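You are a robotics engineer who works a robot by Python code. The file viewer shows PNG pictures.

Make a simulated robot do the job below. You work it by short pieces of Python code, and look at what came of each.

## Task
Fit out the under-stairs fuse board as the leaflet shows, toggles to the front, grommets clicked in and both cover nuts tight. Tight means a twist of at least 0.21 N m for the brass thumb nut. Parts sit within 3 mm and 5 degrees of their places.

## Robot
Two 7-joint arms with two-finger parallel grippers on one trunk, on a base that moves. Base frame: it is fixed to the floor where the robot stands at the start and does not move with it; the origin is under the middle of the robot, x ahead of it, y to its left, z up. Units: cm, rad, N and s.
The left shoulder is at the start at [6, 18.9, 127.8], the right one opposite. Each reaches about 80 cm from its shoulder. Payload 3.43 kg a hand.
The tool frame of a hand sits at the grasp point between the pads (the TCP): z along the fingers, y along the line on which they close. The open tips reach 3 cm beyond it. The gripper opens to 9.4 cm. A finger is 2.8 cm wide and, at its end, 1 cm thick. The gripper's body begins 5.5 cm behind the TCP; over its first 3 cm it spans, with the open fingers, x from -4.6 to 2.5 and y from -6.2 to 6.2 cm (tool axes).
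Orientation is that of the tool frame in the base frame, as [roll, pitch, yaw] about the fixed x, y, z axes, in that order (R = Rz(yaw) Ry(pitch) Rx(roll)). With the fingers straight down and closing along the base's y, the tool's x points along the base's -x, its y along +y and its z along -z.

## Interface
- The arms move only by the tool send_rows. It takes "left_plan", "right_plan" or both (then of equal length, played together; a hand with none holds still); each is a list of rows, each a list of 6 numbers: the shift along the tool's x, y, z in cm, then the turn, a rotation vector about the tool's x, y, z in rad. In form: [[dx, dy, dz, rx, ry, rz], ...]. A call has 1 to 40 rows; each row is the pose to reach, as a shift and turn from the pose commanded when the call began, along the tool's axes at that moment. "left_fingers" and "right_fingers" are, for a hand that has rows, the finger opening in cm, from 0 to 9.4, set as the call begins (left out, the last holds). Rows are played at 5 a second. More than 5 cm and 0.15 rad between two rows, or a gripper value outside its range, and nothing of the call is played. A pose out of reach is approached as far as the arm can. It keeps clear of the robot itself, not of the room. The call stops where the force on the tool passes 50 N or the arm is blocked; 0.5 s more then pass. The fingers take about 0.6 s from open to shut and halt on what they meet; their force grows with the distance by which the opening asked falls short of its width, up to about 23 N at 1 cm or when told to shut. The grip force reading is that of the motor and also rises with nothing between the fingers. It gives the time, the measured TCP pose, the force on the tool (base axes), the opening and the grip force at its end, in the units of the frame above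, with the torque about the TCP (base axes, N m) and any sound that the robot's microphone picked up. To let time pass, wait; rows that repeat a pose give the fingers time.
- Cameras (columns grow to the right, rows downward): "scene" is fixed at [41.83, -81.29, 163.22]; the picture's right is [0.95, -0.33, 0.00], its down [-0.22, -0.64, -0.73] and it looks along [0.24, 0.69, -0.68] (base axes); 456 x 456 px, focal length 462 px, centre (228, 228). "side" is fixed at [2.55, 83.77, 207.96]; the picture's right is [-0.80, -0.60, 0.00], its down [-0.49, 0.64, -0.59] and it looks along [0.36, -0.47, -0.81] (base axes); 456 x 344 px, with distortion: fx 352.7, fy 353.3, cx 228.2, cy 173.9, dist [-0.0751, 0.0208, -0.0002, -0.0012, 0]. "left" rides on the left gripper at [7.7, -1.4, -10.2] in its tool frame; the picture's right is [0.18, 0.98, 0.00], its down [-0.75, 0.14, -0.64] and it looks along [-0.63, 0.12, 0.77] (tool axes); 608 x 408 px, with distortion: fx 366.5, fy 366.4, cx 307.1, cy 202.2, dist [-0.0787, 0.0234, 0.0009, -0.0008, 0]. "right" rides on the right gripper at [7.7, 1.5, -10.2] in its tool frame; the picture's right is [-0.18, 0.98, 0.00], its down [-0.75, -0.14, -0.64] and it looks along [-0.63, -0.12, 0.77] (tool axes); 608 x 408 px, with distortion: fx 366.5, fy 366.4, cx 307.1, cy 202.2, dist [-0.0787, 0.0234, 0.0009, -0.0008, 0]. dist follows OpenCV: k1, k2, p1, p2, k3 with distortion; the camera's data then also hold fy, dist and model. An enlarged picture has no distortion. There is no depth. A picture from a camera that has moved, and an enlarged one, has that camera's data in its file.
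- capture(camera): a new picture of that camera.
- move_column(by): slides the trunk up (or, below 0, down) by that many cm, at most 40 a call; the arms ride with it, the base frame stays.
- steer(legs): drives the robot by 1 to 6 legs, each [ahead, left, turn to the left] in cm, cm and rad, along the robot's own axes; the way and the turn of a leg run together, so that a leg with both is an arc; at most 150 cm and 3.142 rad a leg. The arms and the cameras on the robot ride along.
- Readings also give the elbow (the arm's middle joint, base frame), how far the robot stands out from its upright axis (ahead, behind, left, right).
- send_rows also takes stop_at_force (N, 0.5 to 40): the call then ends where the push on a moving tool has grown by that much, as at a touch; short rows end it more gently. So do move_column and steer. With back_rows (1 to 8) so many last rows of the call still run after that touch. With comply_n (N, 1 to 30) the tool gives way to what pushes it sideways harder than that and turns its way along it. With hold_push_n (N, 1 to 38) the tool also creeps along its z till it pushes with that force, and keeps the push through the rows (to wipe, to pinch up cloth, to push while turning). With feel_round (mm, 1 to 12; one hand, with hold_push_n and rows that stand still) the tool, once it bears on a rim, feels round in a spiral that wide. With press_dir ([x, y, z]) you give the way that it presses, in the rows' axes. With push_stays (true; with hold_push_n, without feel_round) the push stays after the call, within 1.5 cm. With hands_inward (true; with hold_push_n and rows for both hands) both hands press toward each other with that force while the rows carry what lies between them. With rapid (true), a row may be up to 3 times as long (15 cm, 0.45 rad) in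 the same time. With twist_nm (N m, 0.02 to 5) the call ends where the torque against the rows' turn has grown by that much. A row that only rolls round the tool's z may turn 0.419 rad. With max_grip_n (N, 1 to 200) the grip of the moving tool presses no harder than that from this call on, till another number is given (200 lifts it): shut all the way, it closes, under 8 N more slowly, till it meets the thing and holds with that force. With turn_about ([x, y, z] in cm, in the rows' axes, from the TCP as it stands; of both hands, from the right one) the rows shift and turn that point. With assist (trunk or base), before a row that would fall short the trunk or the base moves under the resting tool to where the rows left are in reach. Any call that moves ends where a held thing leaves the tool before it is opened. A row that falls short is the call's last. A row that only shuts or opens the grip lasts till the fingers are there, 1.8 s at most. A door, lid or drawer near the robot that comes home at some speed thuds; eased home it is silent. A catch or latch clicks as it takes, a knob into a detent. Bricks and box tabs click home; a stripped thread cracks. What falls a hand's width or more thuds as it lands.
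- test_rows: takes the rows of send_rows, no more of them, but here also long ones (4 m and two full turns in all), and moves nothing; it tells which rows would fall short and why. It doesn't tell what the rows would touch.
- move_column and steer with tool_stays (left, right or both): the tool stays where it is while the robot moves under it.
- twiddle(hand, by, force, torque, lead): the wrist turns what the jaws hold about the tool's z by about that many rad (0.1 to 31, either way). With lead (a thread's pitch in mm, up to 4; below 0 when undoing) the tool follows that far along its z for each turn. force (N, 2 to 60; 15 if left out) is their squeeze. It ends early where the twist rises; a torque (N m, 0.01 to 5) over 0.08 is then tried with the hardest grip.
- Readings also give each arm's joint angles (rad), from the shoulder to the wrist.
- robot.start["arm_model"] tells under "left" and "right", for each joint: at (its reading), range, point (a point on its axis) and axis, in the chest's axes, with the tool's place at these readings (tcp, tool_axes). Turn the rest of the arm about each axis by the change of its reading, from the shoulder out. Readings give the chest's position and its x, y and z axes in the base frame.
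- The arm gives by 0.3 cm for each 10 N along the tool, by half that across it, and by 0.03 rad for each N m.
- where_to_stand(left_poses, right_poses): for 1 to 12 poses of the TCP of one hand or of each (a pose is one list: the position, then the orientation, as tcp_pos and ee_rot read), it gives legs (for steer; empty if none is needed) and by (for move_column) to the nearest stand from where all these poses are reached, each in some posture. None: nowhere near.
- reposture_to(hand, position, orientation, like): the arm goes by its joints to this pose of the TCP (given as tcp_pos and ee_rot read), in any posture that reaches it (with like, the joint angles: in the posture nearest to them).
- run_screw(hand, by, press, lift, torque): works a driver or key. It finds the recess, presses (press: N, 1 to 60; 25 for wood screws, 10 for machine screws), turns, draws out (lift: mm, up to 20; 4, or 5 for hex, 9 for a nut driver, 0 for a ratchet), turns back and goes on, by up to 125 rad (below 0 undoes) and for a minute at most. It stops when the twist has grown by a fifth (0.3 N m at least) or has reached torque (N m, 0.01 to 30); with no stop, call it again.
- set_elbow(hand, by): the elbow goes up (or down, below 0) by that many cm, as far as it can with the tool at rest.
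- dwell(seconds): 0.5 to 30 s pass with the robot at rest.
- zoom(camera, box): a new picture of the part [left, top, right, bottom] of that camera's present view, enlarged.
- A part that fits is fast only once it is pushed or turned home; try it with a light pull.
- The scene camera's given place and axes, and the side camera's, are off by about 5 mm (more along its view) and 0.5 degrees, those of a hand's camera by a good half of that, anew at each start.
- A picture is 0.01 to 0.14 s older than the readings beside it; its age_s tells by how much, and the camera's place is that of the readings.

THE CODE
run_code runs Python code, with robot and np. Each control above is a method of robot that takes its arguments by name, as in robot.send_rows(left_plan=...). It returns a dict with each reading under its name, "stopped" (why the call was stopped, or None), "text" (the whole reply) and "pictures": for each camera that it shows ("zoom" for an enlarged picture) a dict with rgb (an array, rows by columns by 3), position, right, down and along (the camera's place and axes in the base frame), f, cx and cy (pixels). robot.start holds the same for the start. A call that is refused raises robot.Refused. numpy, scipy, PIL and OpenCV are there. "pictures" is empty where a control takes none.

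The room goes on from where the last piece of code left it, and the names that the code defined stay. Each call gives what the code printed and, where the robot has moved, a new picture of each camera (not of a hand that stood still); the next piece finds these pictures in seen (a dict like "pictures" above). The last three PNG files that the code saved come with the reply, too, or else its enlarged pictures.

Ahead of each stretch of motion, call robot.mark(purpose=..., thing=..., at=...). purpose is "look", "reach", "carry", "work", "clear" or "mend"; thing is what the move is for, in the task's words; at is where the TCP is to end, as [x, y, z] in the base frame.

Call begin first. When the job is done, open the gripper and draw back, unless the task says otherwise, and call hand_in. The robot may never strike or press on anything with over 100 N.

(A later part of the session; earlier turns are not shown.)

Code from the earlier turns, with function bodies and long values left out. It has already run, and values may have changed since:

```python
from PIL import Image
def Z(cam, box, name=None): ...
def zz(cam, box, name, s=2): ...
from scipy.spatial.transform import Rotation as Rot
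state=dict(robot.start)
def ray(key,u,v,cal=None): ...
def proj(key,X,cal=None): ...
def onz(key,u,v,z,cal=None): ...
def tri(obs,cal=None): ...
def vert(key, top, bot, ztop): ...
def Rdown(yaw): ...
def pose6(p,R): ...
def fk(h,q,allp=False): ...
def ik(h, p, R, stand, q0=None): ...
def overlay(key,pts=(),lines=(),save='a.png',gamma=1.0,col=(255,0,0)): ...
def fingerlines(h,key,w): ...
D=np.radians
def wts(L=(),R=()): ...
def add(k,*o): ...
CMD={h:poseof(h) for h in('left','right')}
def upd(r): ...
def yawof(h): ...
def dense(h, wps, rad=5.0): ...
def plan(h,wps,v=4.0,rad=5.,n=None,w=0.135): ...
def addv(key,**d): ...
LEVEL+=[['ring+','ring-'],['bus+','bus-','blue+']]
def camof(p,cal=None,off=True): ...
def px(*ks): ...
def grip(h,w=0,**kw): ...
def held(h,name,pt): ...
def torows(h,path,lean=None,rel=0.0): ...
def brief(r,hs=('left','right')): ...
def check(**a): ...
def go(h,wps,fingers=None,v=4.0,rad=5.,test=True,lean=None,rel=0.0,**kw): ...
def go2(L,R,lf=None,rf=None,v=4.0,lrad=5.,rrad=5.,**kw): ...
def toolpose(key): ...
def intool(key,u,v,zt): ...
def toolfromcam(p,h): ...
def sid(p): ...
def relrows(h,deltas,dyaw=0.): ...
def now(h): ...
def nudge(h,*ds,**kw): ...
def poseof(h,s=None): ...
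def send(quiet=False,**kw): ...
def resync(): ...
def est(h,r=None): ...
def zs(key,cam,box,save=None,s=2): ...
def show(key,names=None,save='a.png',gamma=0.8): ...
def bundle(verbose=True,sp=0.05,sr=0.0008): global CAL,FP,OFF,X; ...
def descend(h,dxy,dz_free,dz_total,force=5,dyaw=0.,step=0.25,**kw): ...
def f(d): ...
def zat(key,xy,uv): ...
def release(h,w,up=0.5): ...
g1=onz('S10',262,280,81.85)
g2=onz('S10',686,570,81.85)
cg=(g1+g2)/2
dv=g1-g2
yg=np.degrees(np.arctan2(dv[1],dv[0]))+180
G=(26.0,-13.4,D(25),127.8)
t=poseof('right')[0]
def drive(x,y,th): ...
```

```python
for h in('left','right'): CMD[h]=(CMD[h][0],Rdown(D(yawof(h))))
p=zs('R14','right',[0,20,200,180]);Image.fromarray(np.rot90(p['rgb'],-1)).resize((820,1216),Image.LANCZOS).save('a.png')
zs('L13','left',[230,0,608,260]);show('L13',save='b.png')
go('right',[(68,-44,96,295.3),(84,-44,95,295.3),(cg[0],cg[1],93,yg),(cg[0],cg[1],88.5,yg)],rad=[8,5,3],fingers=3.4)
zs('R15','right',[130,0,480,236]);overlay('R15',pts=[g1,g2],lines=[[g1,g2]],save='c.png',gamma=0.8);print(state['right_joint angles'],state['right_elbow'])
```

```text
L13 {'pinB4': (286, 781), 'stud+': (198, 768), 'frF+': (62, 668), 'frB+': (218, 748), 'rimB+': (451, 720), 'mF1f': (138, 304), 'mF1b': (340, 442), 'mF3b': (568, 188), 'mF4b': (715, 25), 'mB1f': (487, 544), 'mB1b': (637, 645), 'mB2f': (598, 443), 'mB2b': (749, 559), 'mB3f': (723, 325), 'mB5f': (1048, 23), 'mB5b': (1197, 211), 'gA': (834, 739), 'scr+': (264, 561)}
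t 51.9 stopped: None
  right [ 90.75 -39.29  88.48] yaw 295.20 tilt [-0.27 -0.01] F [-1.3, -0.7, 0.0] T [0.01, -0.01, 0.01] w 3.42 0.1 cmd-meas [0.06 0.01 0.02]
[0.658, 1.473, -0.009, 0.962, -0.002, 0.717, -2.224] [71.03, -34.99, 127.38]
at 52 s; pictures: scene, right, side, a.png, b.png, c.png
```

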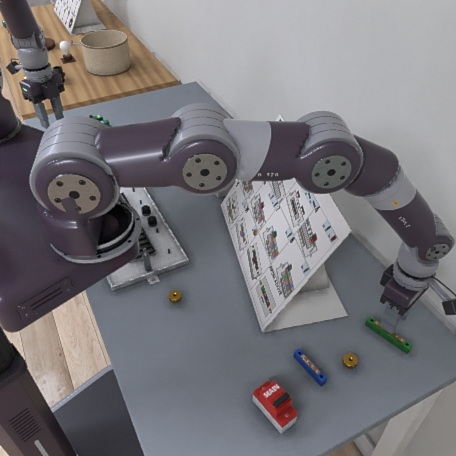

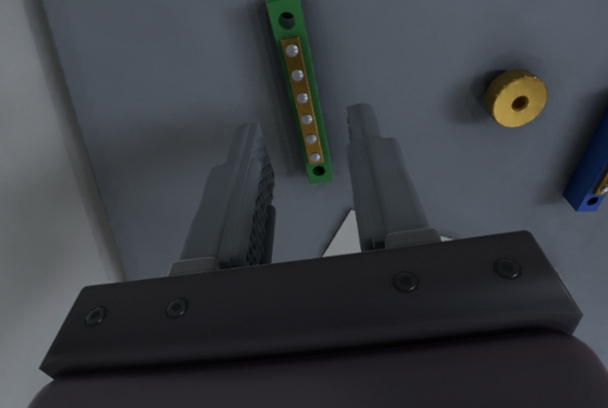

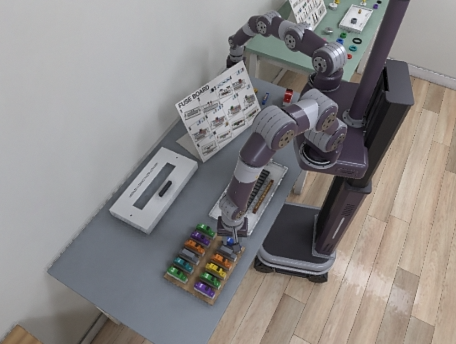

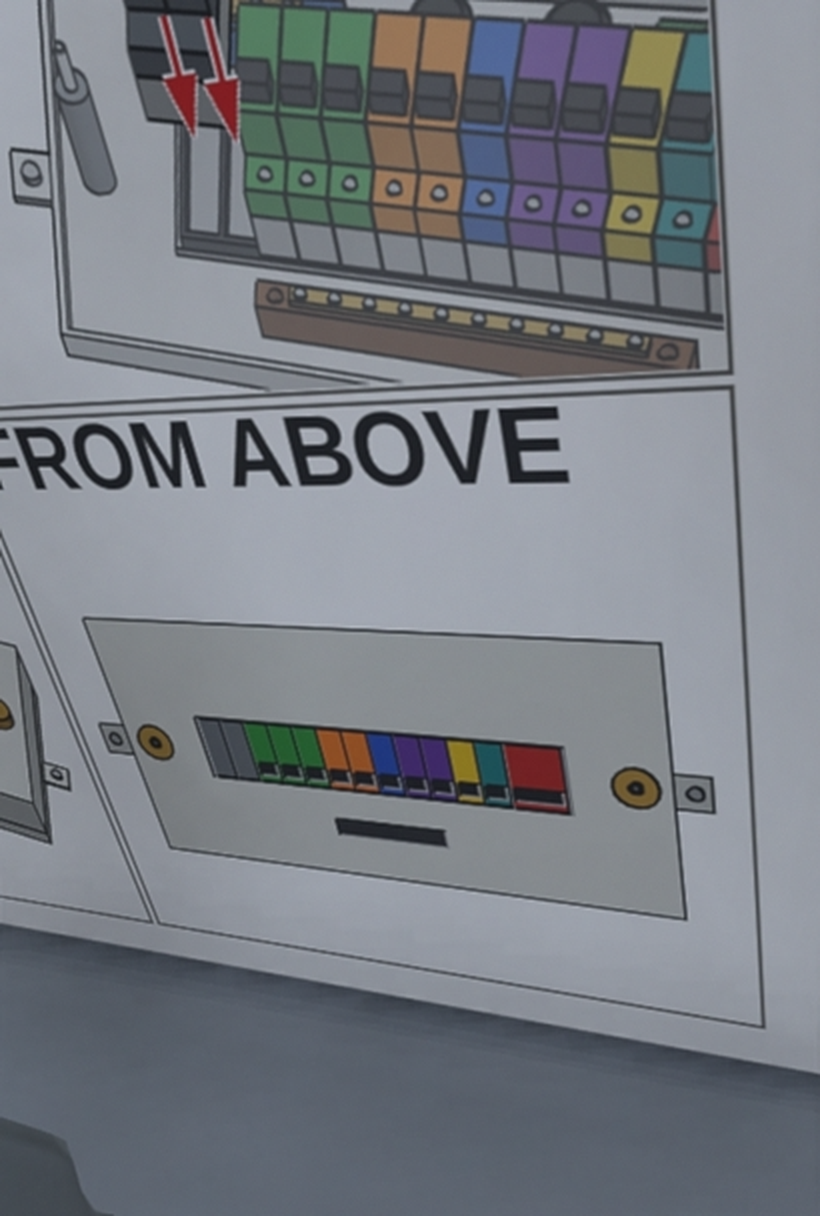

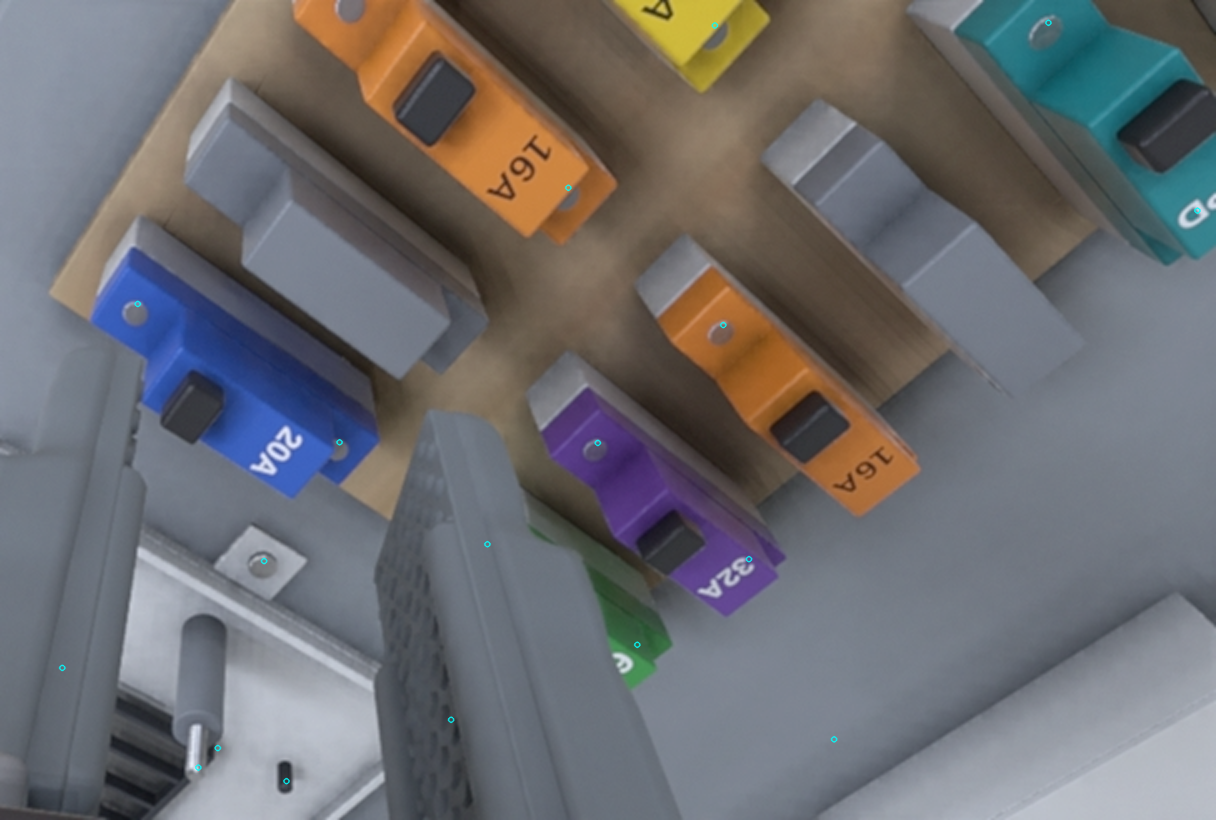

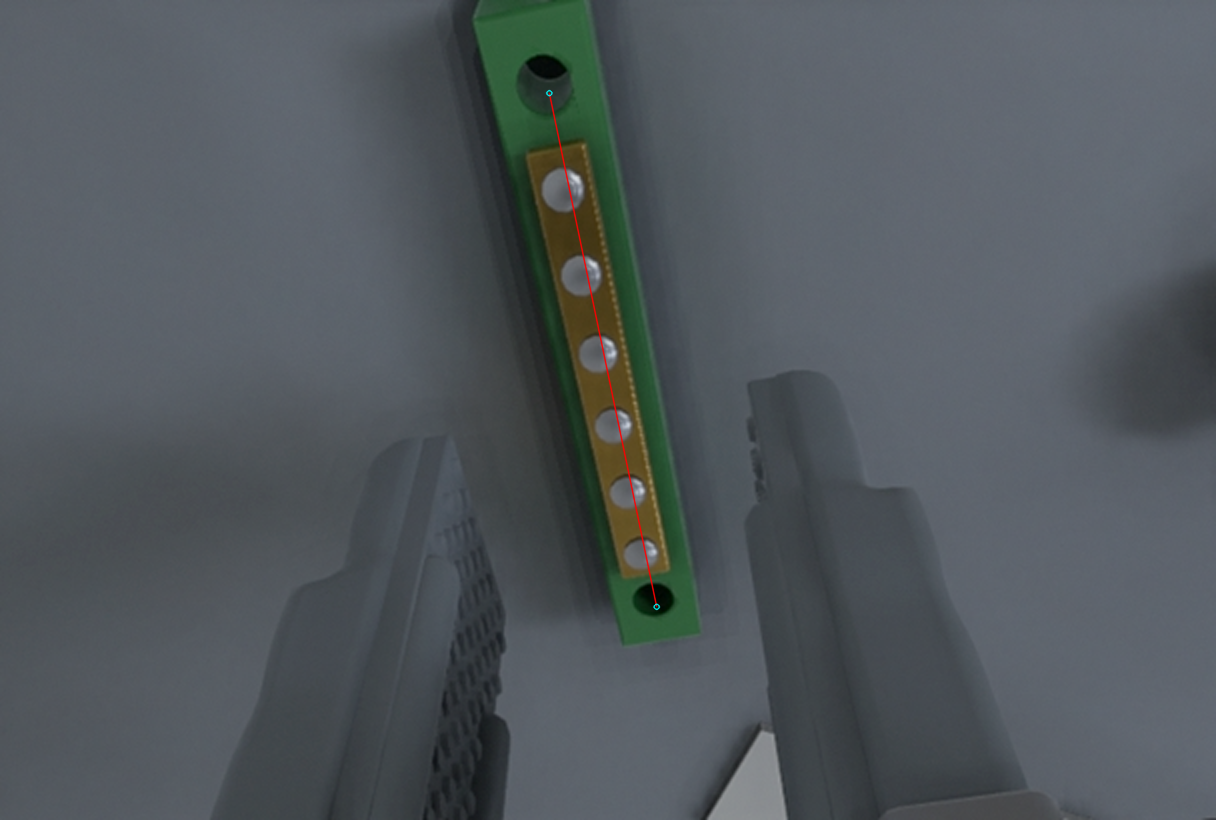

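```python
addv('L13',mF1f=(135,313),mB2f=(595,449),mB3f=(720,333),mB5f=(1045,33),scr_p=(262,563),stud_p=(194,770),pinB4=(285,787))
addv('R15',grn_m=(545,85),grn_p=(653,599));addv('S10',grn_m=(686,570),grn_p=(262,280));LEVEL.append(['grn-','grn+','bus+'])
zs('R16','right',[440,50,608,230]);show('R16',save='a.png')
sol=bundle(1);px('grn+','grn-','nB','blue+','blue-','pinB1','pinB2')
cg=(X['grn+']+X['grn-'])/2;t,R=toolpose('R15');print(cg,t)
d=np.array([cg[0],cg[1],83.55])-t;print(d)
w_=np.array([cg[0],cg[1],104.1]);e_=np.array([71.5,-35.1,121.5]);c_=np.array([81.4,-31.5,106.6]);u_=(e_-w_)/np.linalg.norm(e_-w_);print('leaflet corner to forearm axis',np.linalg.norm(np.cross(c_-w_,u_)))
nudge('right',(d[0]*.5,d[1]*.5,d[2]*.2),(d[0],d[1],d[2]*.55),(d[0],d[1],d[2]*.87),d)
grip('right')
zs('R17','right',[130,0,480,270]);show('R17',save='b.png')
```

```text
R16 {'blue+': (1101, 699), 'nB': (763, 267)}
cost 121.0 728 [1.39 0.1  2.98]
scene [0.01 0.13 1.29] [-0.22 -0.2   0.18]
side [ 0.05 -0.17 -0.25] [-0.1  -0.05  0.11]
left [-0.21 -0.14  0.03] [-0.14 -0.06 -0.48]
right [-0.06  0.06 -0.35] [-0.13  0.03  0.2 ]
grn+ [ 89.08 -35.56  81.84]; grn- [ 92.6  -42.98  81.84]; nB [ 80.16 -42.21  81.81]; blue+ [ 71.39 -37.7   81.84]; blue- [ 73.13 -43.66  81.84]; pinB1 [53.77 -1.15 81.78]; pinB2 [52.64  6.97 81.78]; 
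[ 90.84 -39.27  81.84] [ 90.73 -39.29  88.49]
[ 0.11  0.03 -4.94]
leaflet corner to forearm axis 7.712886220789592
t 53.6 stopped: None
  right [ 90.92 -39.15  83.51] yaw 295.18 tilt [-0.23  0.02] F [-0.1, 0.4, 0.1] T [0.0, -0.01, 0.02] w 3.42 0.0 cmd-meas [-0.   -0.1   0.05]
t 54.2 stopped: None
  right [ 90.89 -39.18  83.49] yaw 295.18 tilt [-0.31 -0.02] F [0.2, 0.0, -0.5] T [0.01, -0.01, 0.0] w 1.31 22.9 cmd-meas [ 0.03 -0.07  0.07]
  > left_mean force: [-0.13, 0.01, -0.23]
  > right_mean force: [0.14, 0.08, 0.03]
R17 {'grn-': (551, 186), 'grn+': (668, 704)}
at 54 s; pictures: scene, right, side, a.png, b.png
```

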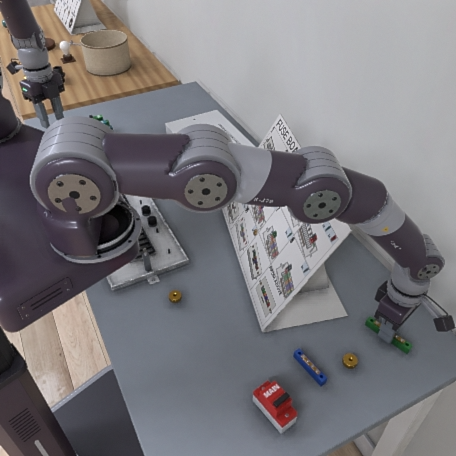

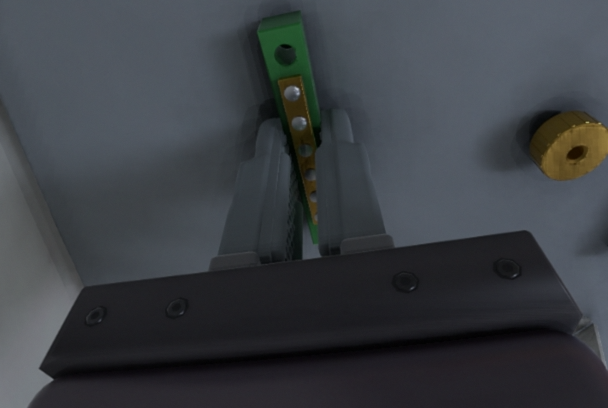

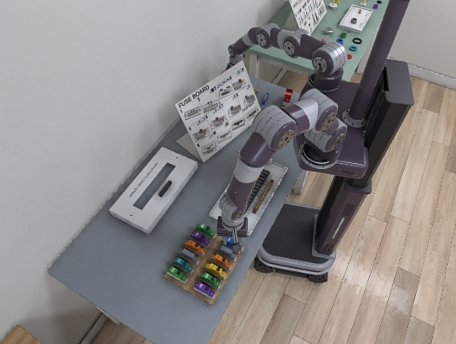

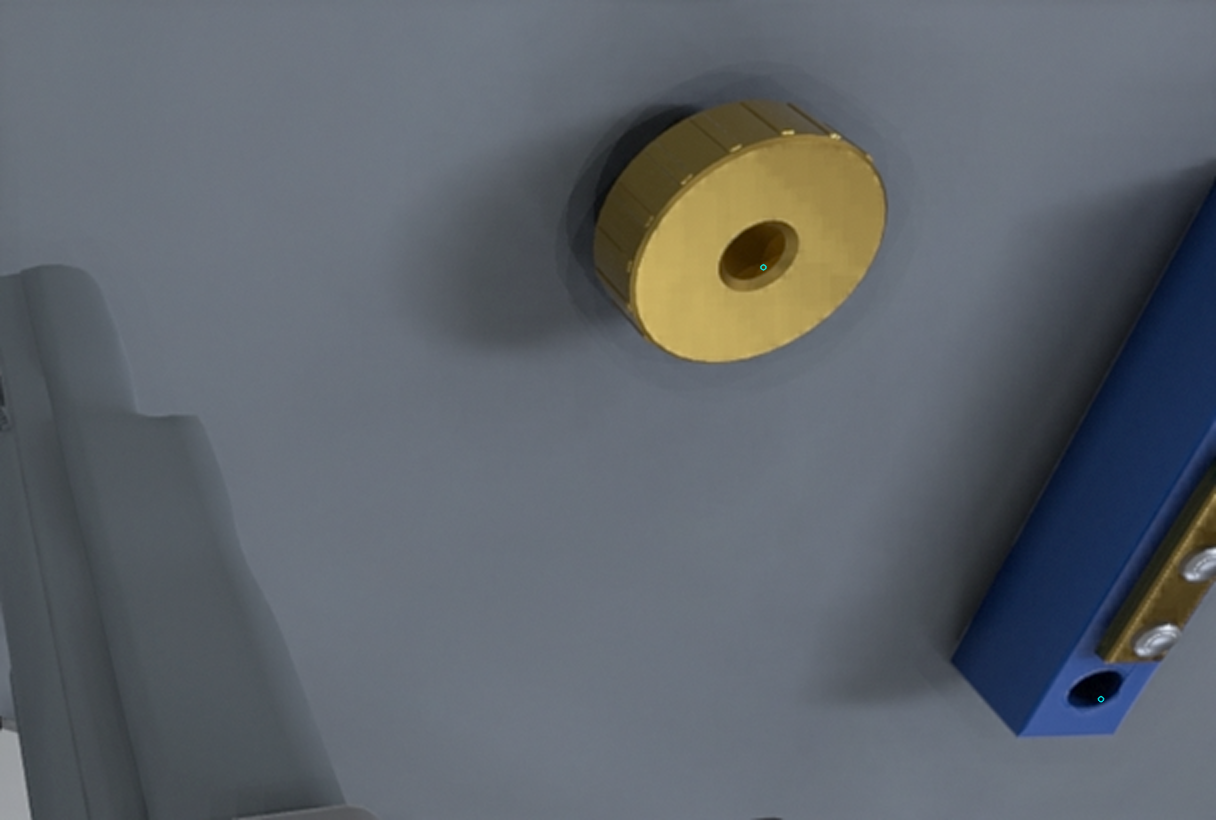

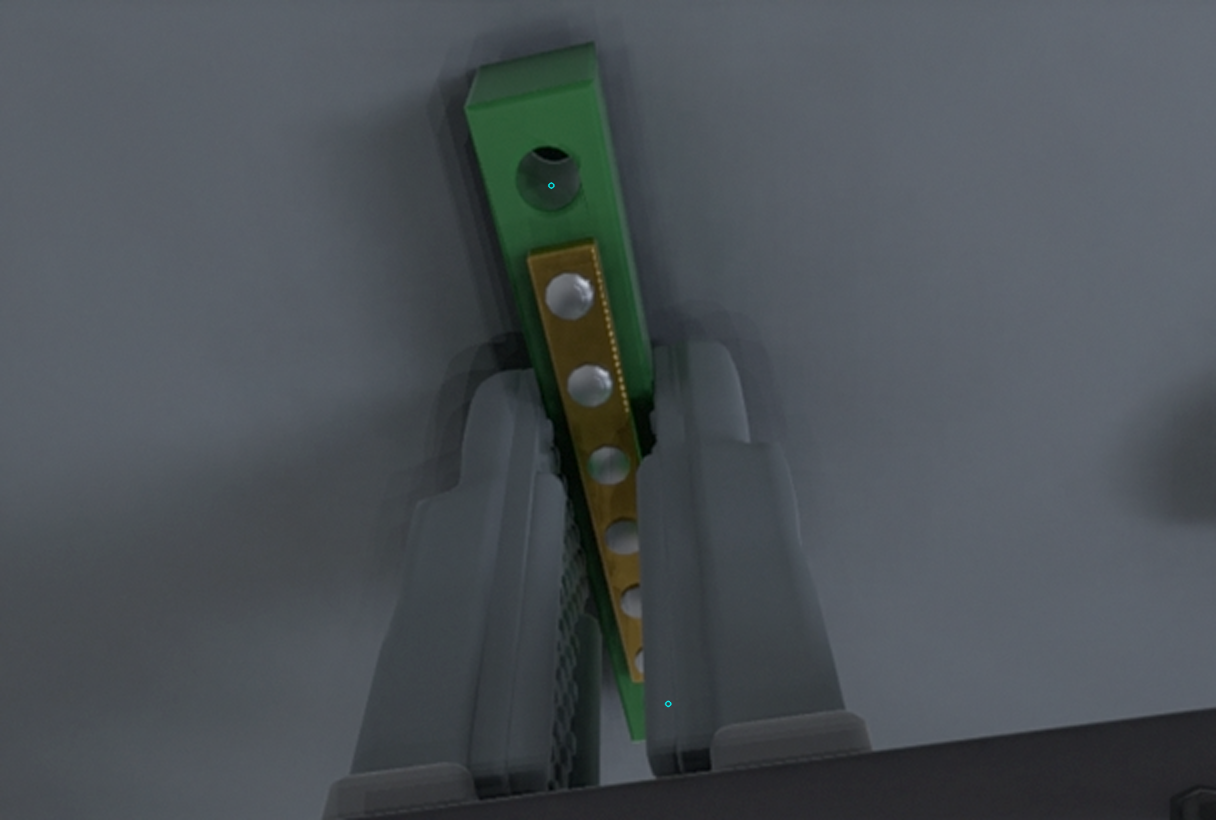

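```python
addv('R16',nB=(759,256),blue_p=(1096,689))
hg=intool('R17',549,178,1.66);print(hg)
pg=(X['pinB1']+X['pinB2'])/2;YB=97.95
tg=pg-Rdown(D(YB+180))@np.array([hg[0]-4.1,0,0]);print(tg)
robot.mark(purpose='carry',thing='green bar',at=[tg[0],tg[1],84.1])
t=poseof('right')[0]
go('right',[(t[0],t[1],93,295.2),(83,-44.5,95,295),(61,-41,95,288),(tg[0],tg[1],93,YB+180),(tg[0],tg[1],87.2,YB+180)],rad=[4,4,12,4])
zs('R18','right',[100,0,520,280]);show('R18',save='a.png')
zs('S17','scene',[120,195,196,271],'b.png');zs('D10','side',[215,140,291,197],'c.png')
```

```text
[4.22 0.03 1.66]
[53.19  3.03 81.78]
t 56.2 stopped: stopped in row 8 (right hand): the held thing left the tool; the commanded pose is now the measured one
  right [ 80.18 -43.85  94.93] yaw 294.13 tilt [0.02 0.14] F [0.5, -0.3, -0.4] T [-0.02, 0.02, 0.0] w 0.0 16.2 cmd-meas [0. 0. 0.]
  > stopped in row 8 (right hand): the held thing left the tool; the commanded pose is now the measured one
R18 {'blue+': (855, 493), 'blue-': (885, 280), 'nB': (587, 271), 'grn-': (34, 109), 'grn+': (205, 431)}
at 56 s; pictures: scene, right, side, a.png, b.png, c.png
```

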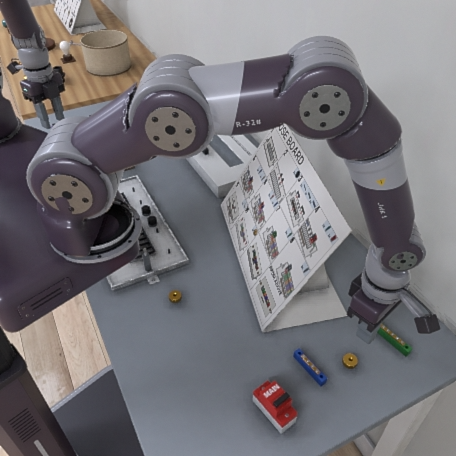

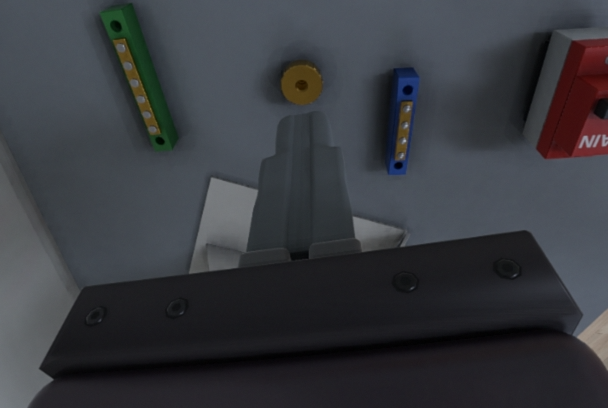

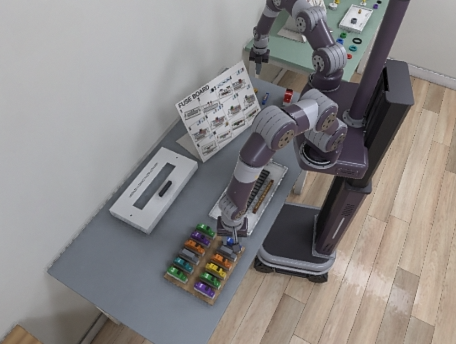

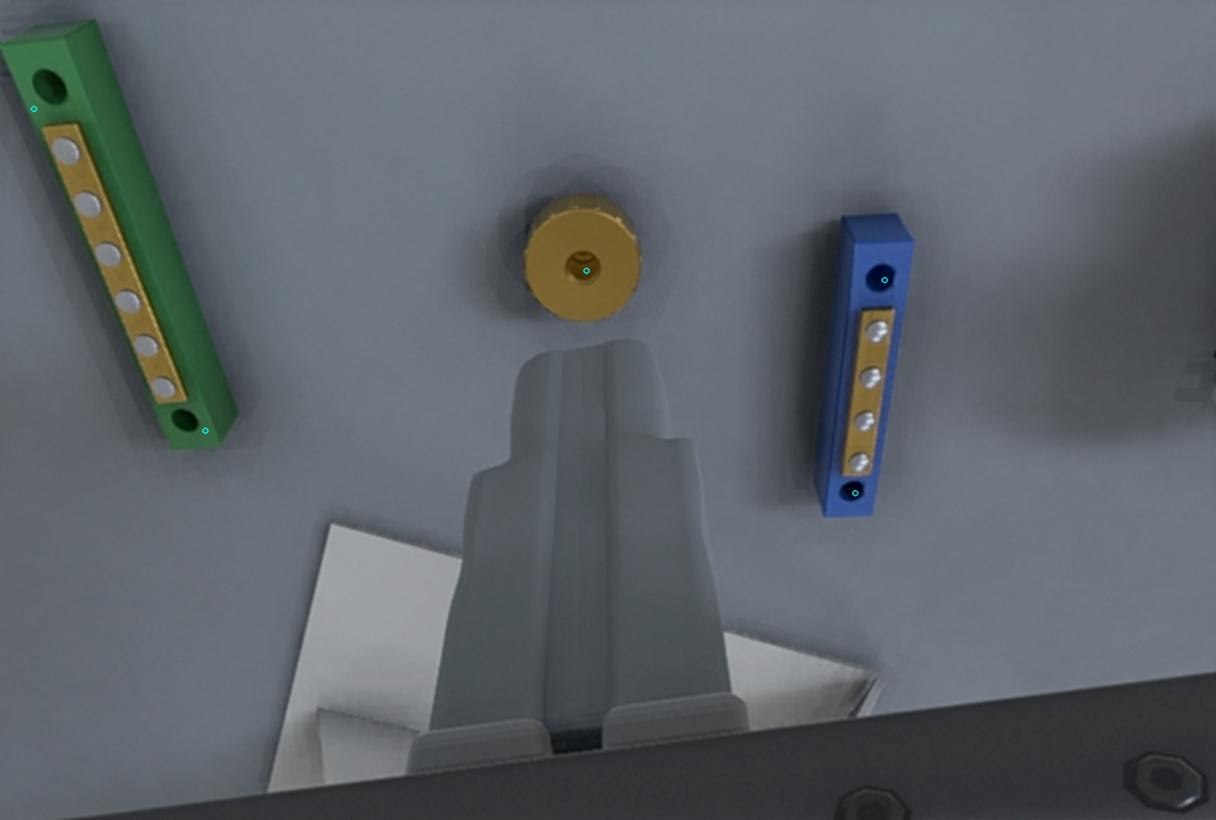

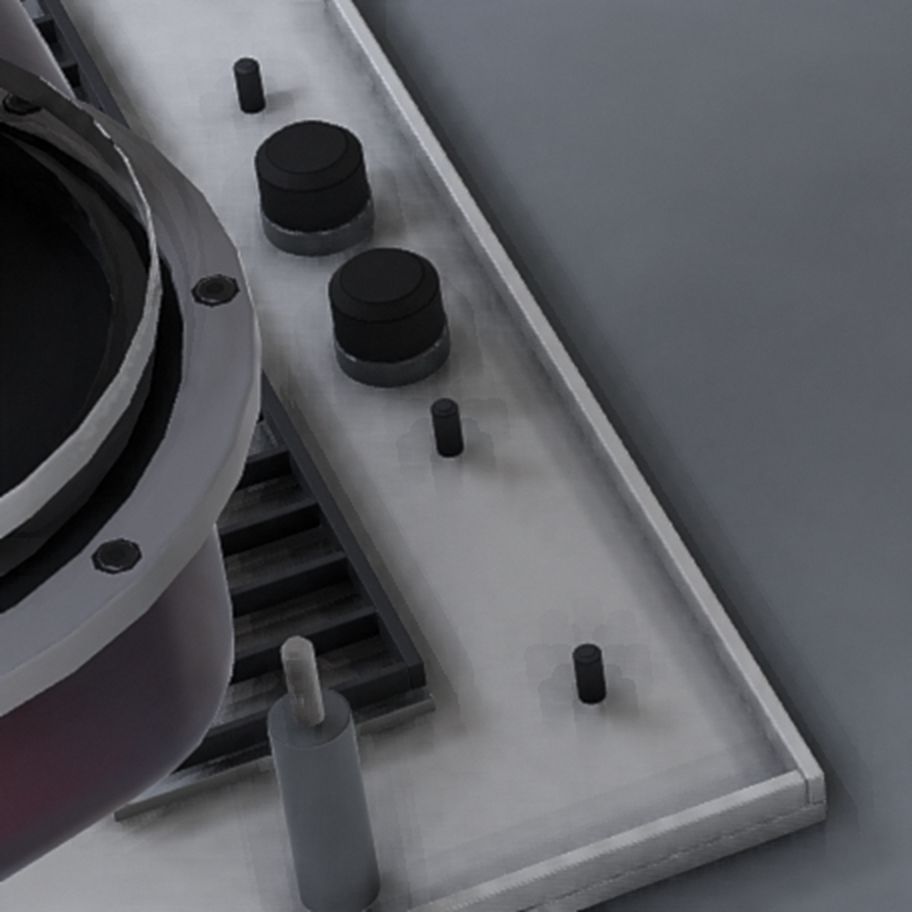

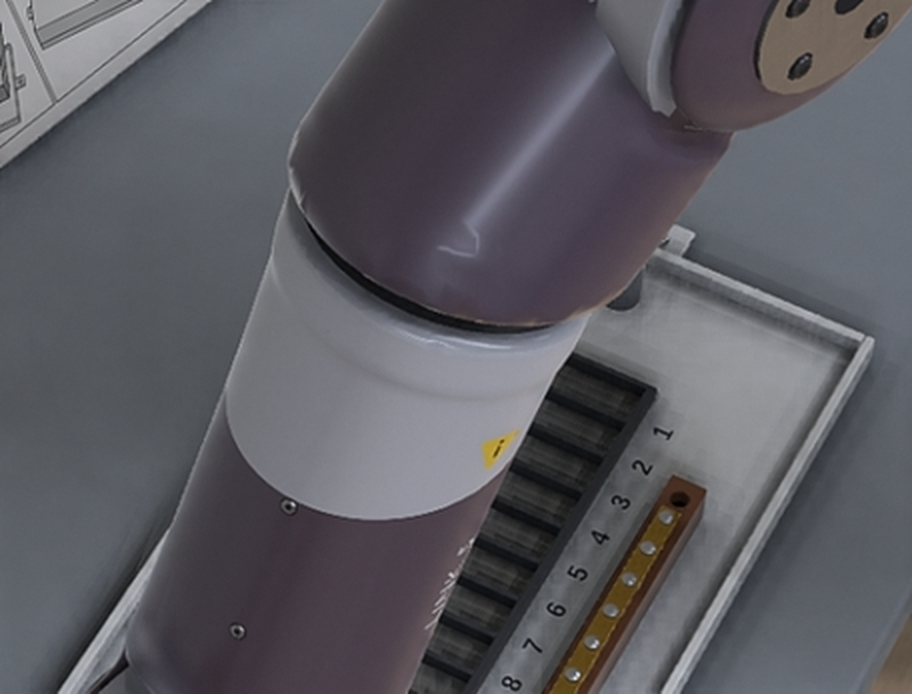

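```python
zs('S18','scene',[350,297,426,373],'a.png')
p=zs('S19','scene',[210,110,360,340],'b.png')
p=zs('D11','side',[170,55,270,165],'c.png')
addv('R18',nB=(583,267),blue_m=(881,277),blue_p=(852,491))
for k in('grn+','grn-'): pass
sol=bundle(1);px('nB','blue+','blue-')
g1=onz('R18',185,419,81.84);g2=onz('R18',50,87,81.84);cg=(g1+g2)/2;dv=g1-g2;yg=np.degrees(np.arctan2(dv[1],dv[0]))+180;print(g1,g2,cg,yg,np.linalg.norm(dv));print(proj('S18',g1),proj('S18',g2))
print(state['right_joint angles'],state['chest position'])
```

```text
cost 121.7 744 [1.39 0.1  2.98]
scene [0.   0.13 1.3 ] [-0.22 -0.2   0.17]
side [ 0.06 -0.17 -0.24] [-0.1  -0.05  0.11]
left [-0.21 -0.14  0.03] [-0.14 -0.05 -0.48]
right [-0.06  0.06 -0.35] [-0.13  0.04  0.2 ]
nB [ 80.16 -42.2   81.82]; blue+ [ 71.39 -37.68  81.84]; blue- [ 73.13 -43.65  81.85]; 
[ 89.53 -35.73  81.84] [ 92.14 -43.45  81.84] [ 90.83 -39.59  81.84] 288.7122131052141 8.155459487032218
[289.92 281.23] [679.83 601.82]
[0.817, 0.976, 0.22, 1.529, 0.01, 0.414, -2.377] [26.36, -13.6, 127.42]
at 56 s; pictures: a.png, b.png, c.png
```

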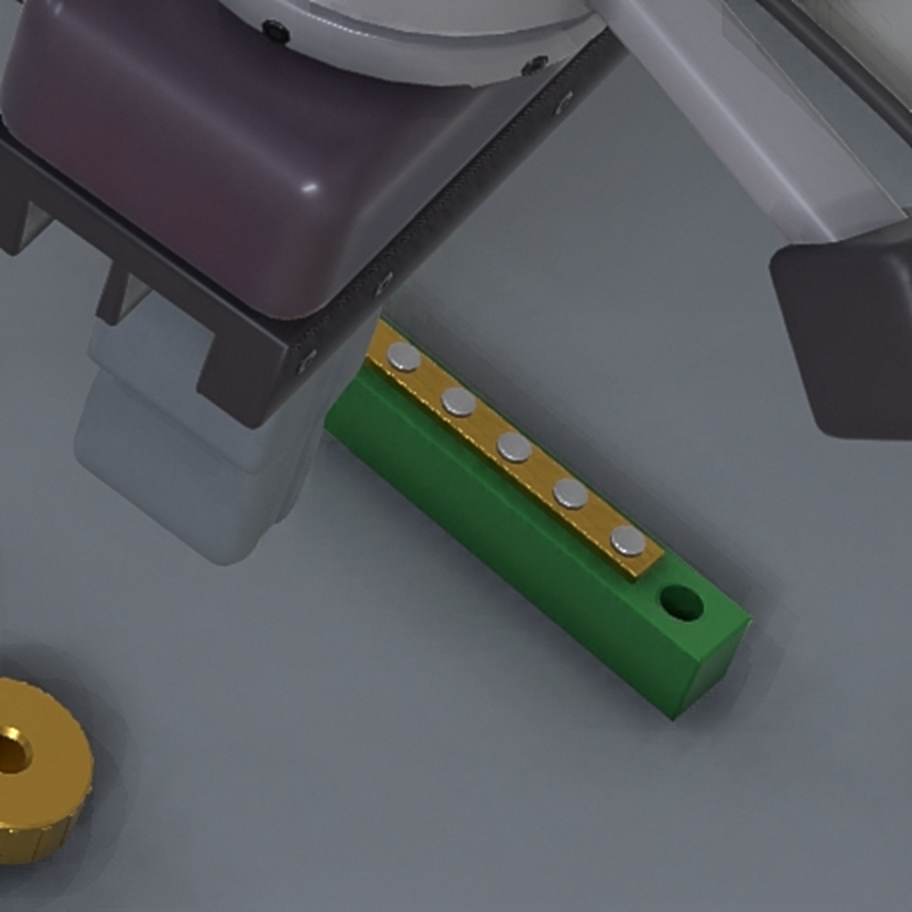

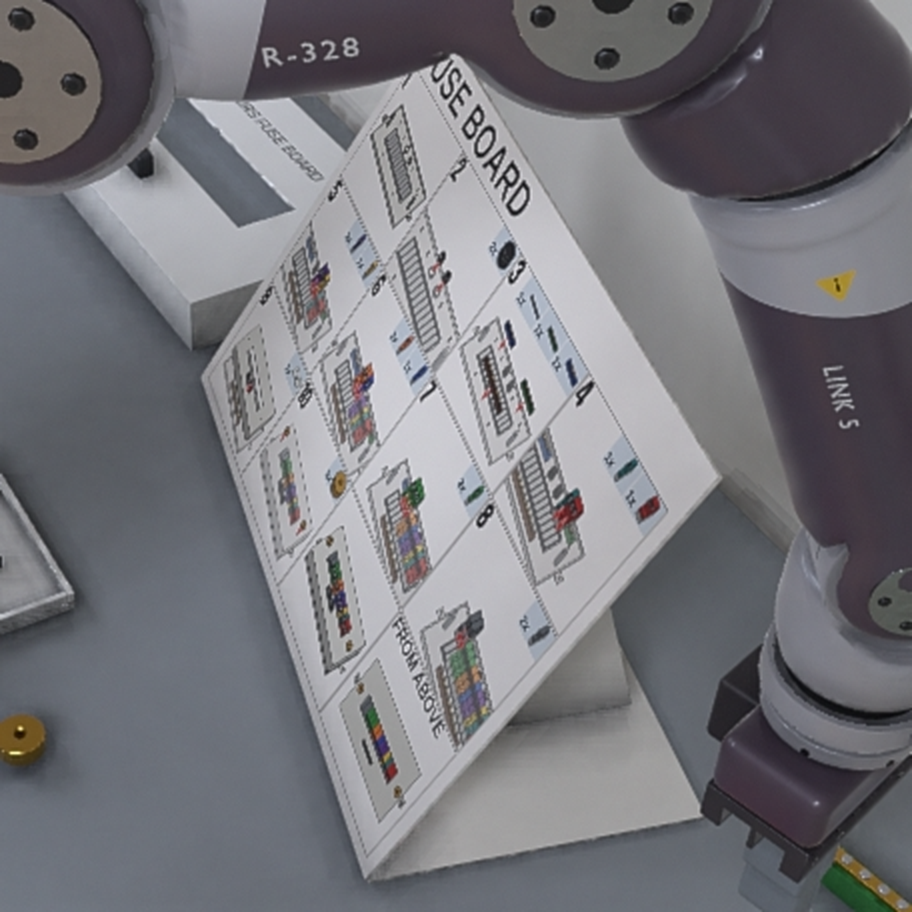

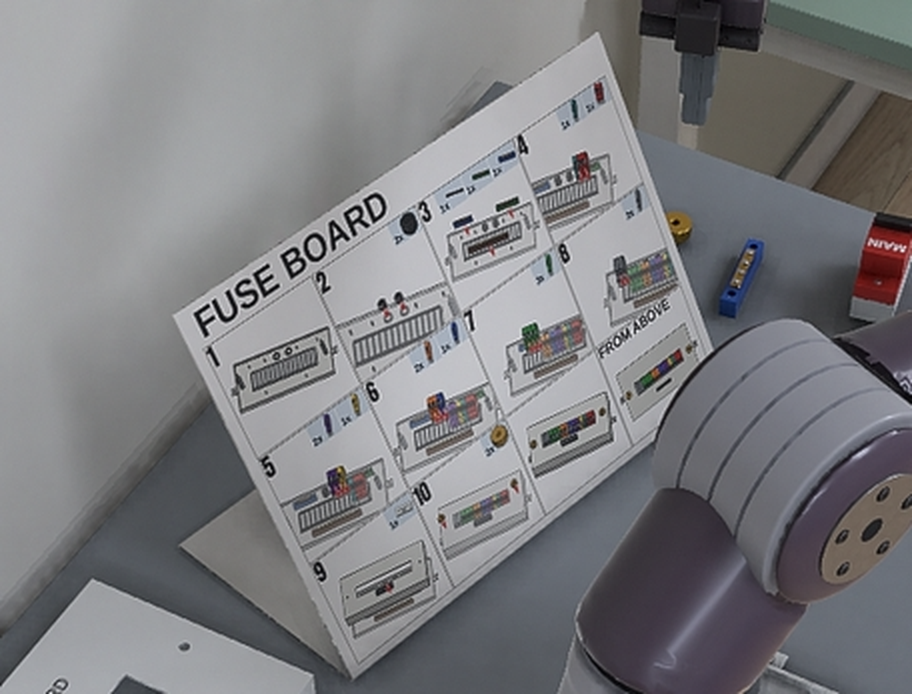

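```python
robot.mark(purpose='mend',thing='green bar',at=[cg[0],cg[1],83.35])
CMD['right']=poseof('right')
go('right',[(cg[0],cg[1],91,yg),(cg[0],cg[1],83.35,yg)],rad=4,fingers=3.4,v=3)
zs('R19','right',[130,0,480,270]);overlay('R19',pts=[g1,g2],save='a.png',gamma=0.8)
grip('right')
zs('R20','right',[130,0,480,270]);overlay('R20',pts=[g1,g2],save='b.png',gamma=0.8)
```

```text
t 58.3 stopped: None
  right [ 90.66 -39.36  83.45] yaw 288.97 tilt [0.11 0.1 ] F [0.3, -0.5, -0.6] T [0.03, -0.01, -0.01] w 3.39 0.0 cmd-meas [ 0.18 -0.23 -0.1 ]
t 59.0 stopped: None
  right [ 90.77 -39.49  83.43] yaw 288.89 tilt [0.06 0.09] F [0.0, 0.0, 0.3] T [0.0, -0.04, 0.01] w 1.33 22.5 cmd-meas [ 0.06 -0.1  -0.08]
  > left_mean force: [0.08, 0.21, -0.03]
  > right_mean force: [-0.05, 0.01, -0.09]
at 59 s; pictures: scene, right, side, a.png, b.png
```

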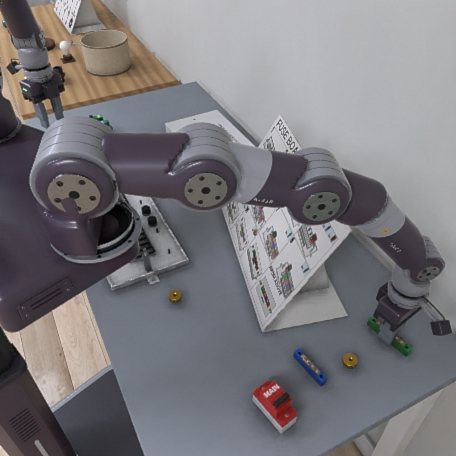

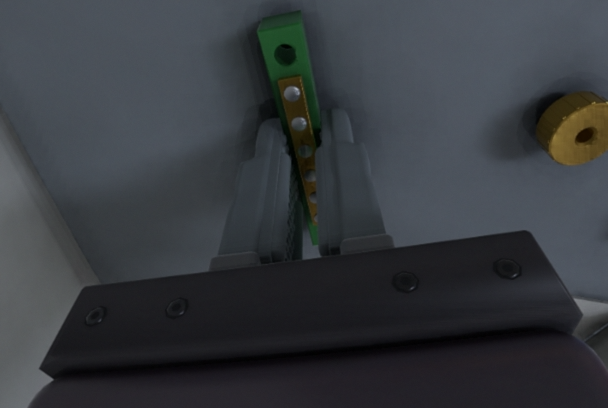

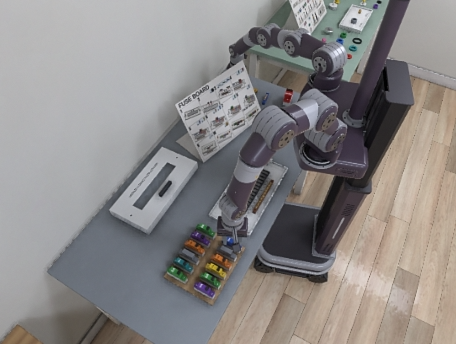

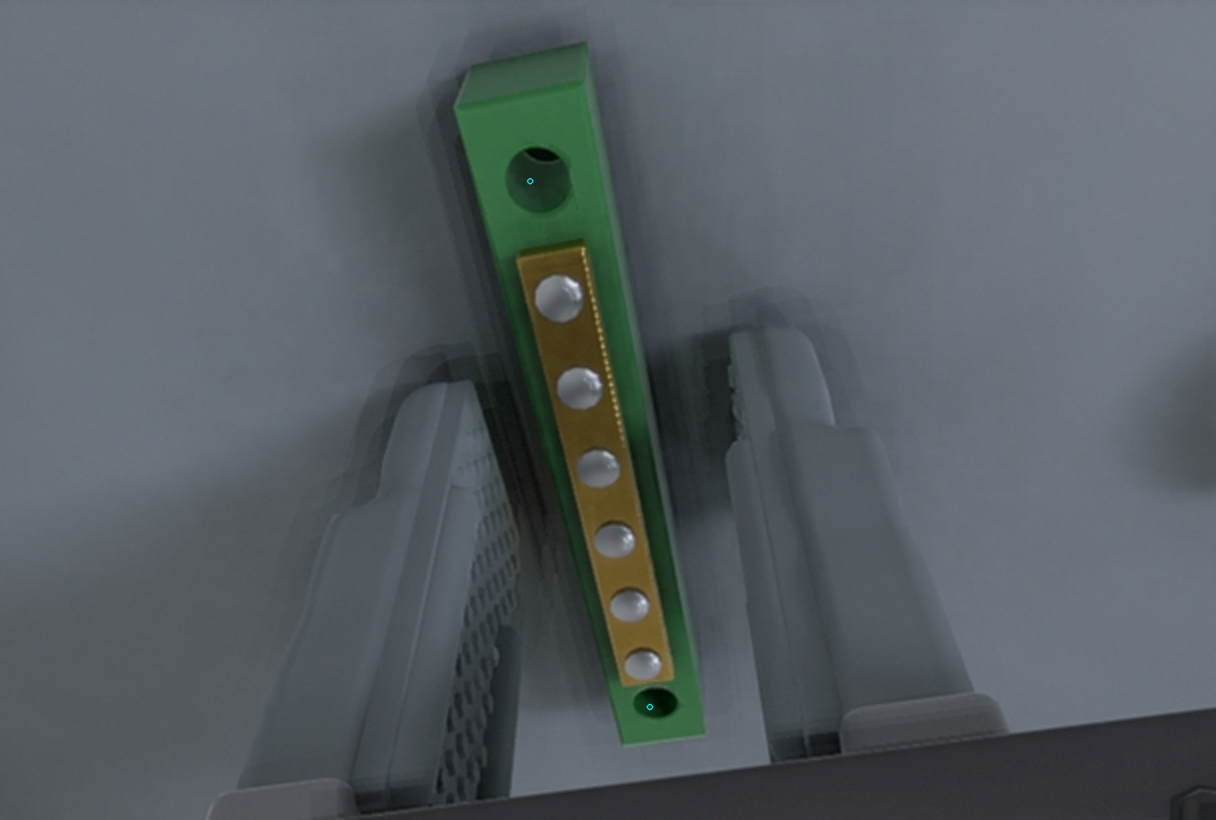

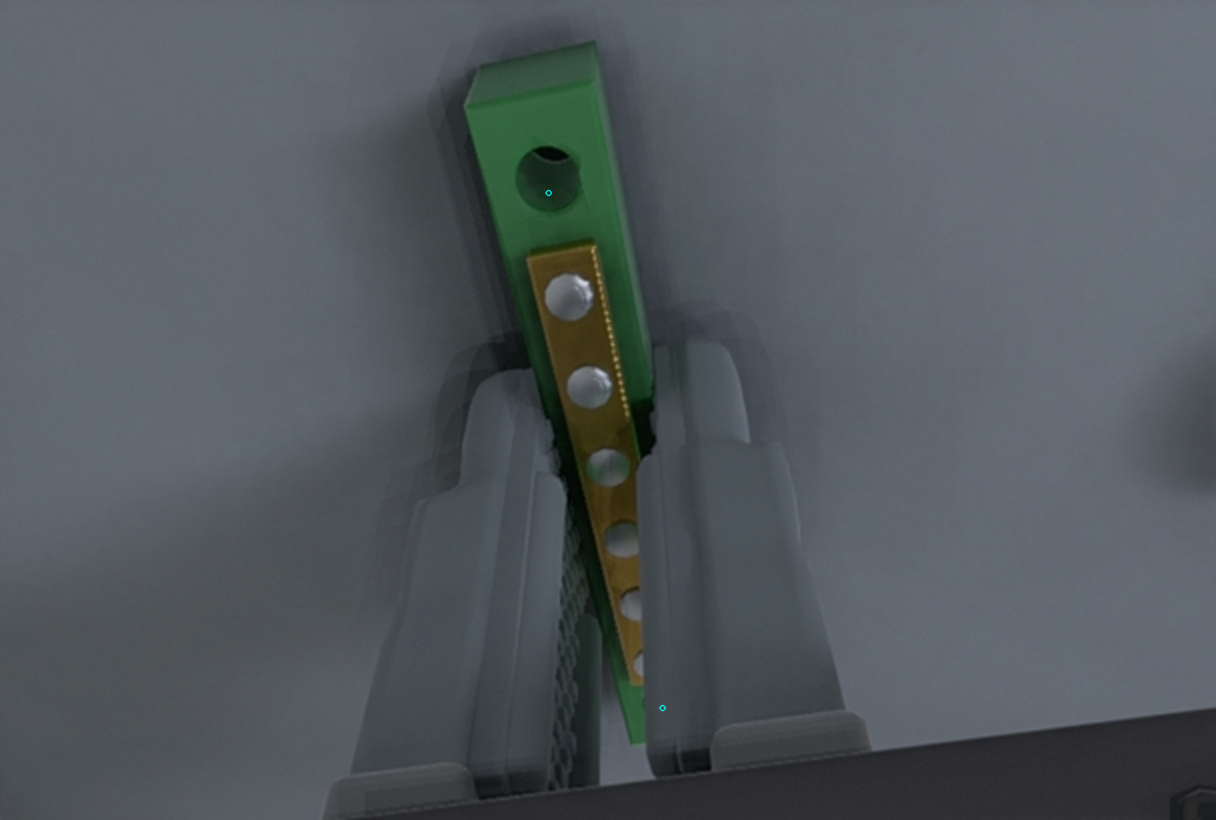

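```python
robot.mark(purpose='carry',thing='green bar',at=[53.2,3.0,84.0])
r=nudge('right',(0,0,0.3),(0,0,0.8),(0,0,1.6),(0,0,2.6),(0,0,3.6),(0,0,4.4),(0,0,4.8))
zs('R21','right',[130,0,480,270]);overlay('R21',save='a.png',gamma=0.8)
```

```text
t 60.9 stopped: None
  right [ 90.84 -39.53  88.17] yaw 288.86 tilt [0.05 0.11] F [0.1, 0.1, -0.4] T [-0.03, 0.03, 0.0] w 1.33 23.1 cmd-meas [-0.01 -0.07 -0.02]
at 61 s; pictures: scene, right, side, a.png
```

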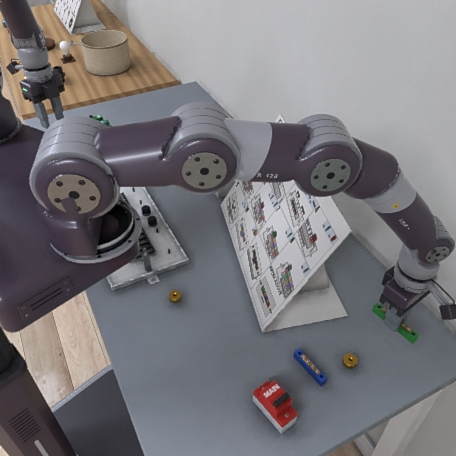

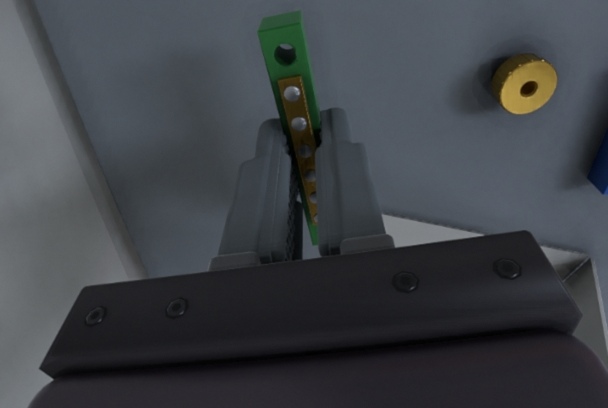

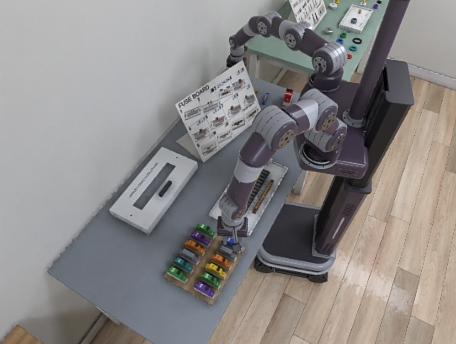

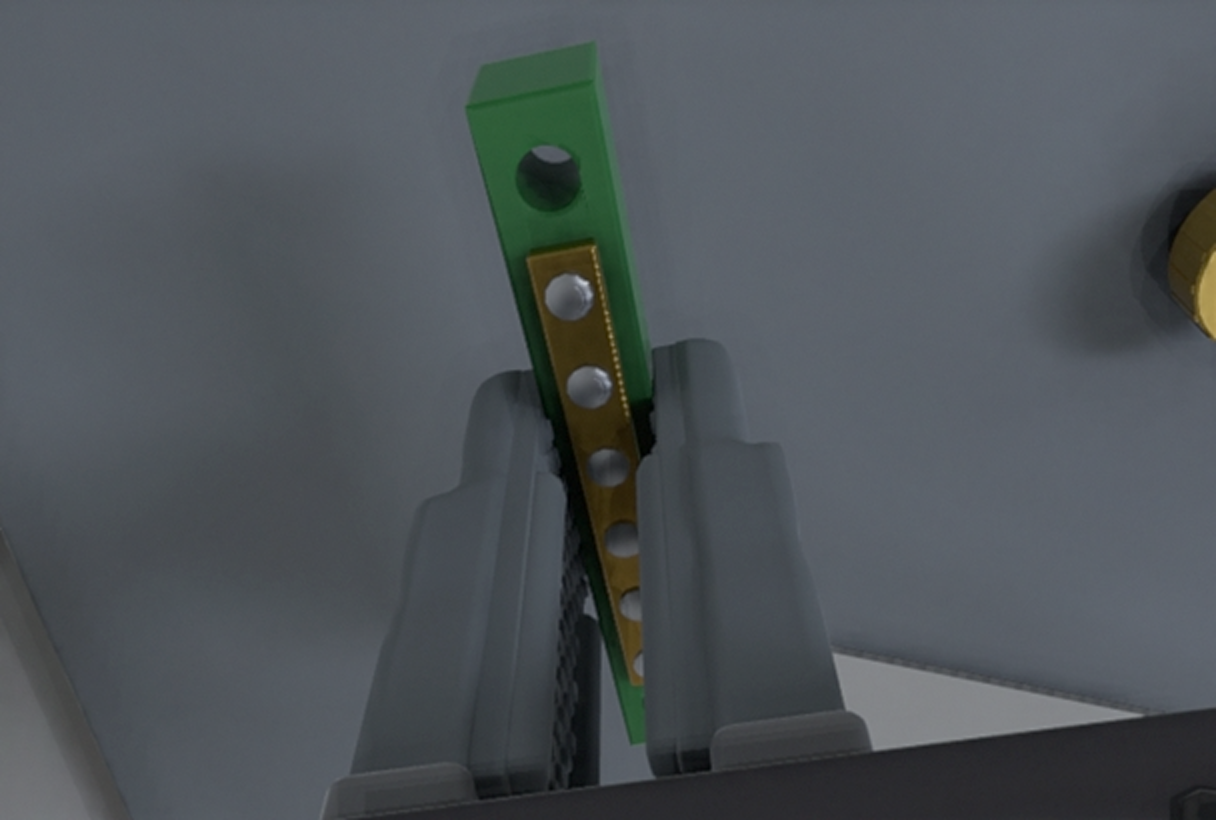

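```python
for zt in (1.4,1.5,1.6):
    a=intool('R19',538,179,zt);b=intool('R19',656,703,zt);print(zt,a,b,np.linalg.norm(a-b))
hg=intool('R21',549,178,1.55);print(hg)
tg=pg-Rdown(D(YB+180))@np.array([hg[0]-4.1,0,0]);print(tg)
go('right',[(88,-41.5,93,289),(82,-44.5,93,289),(62,-40,93,285),(tg[0],tg[1],92,YB+180),(tg[0],tg[1],87.0,YB+180)],rad=[3,4,12,4],v=3.3)
zs('R22','right',[100,0,520,280]);show('R22',save='a.png')
zs('S20','scene',[120,195,196,271],'b.png');zs('D12','side',[215,140,291,197],'c.png')
```

```text
1.4 [ 4.31 -0.06  1.4 ] [-3.74 -0.09  1.4 ] 8.050651925554915
1.5 [ 4.28 -0.07  1.5 ] [-3.83 -0.1   1.5 ] 8.118296101499267
1.6 [ 4.25 -0.08  1.6 ] [-3.93 -0.11  1.6 ] 8.185940277443619
[4.26 0.04 1.55]
[53.18  3.06 81.78]
t 62.5 stopped: stopped in row 7 (right hand): the held thing left the tool; the commanded pose is now the measured one
  right [ 80.93 -43.89  92.94] yaw 289.04 tilt [0.41 0.13] F [-0.7, 0.1, 0.1] T [-0.01, 0.0, -0.01] w 0.0 17.9 cmd-meas [0. 0. 0.]
  > heard: thud
  > stopped in row 7 (right hand): the held thing left the tool; the commanded pose is now the measured one
R22 {'blue+': (928, 521), 'blue-': (948, 296), 'nB': (624, 312), 'grn-': (44, 197), 'grn+': (243, 505)}
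at 63 s; pictures: scene, right, side, a.png, b.png, c.png
```

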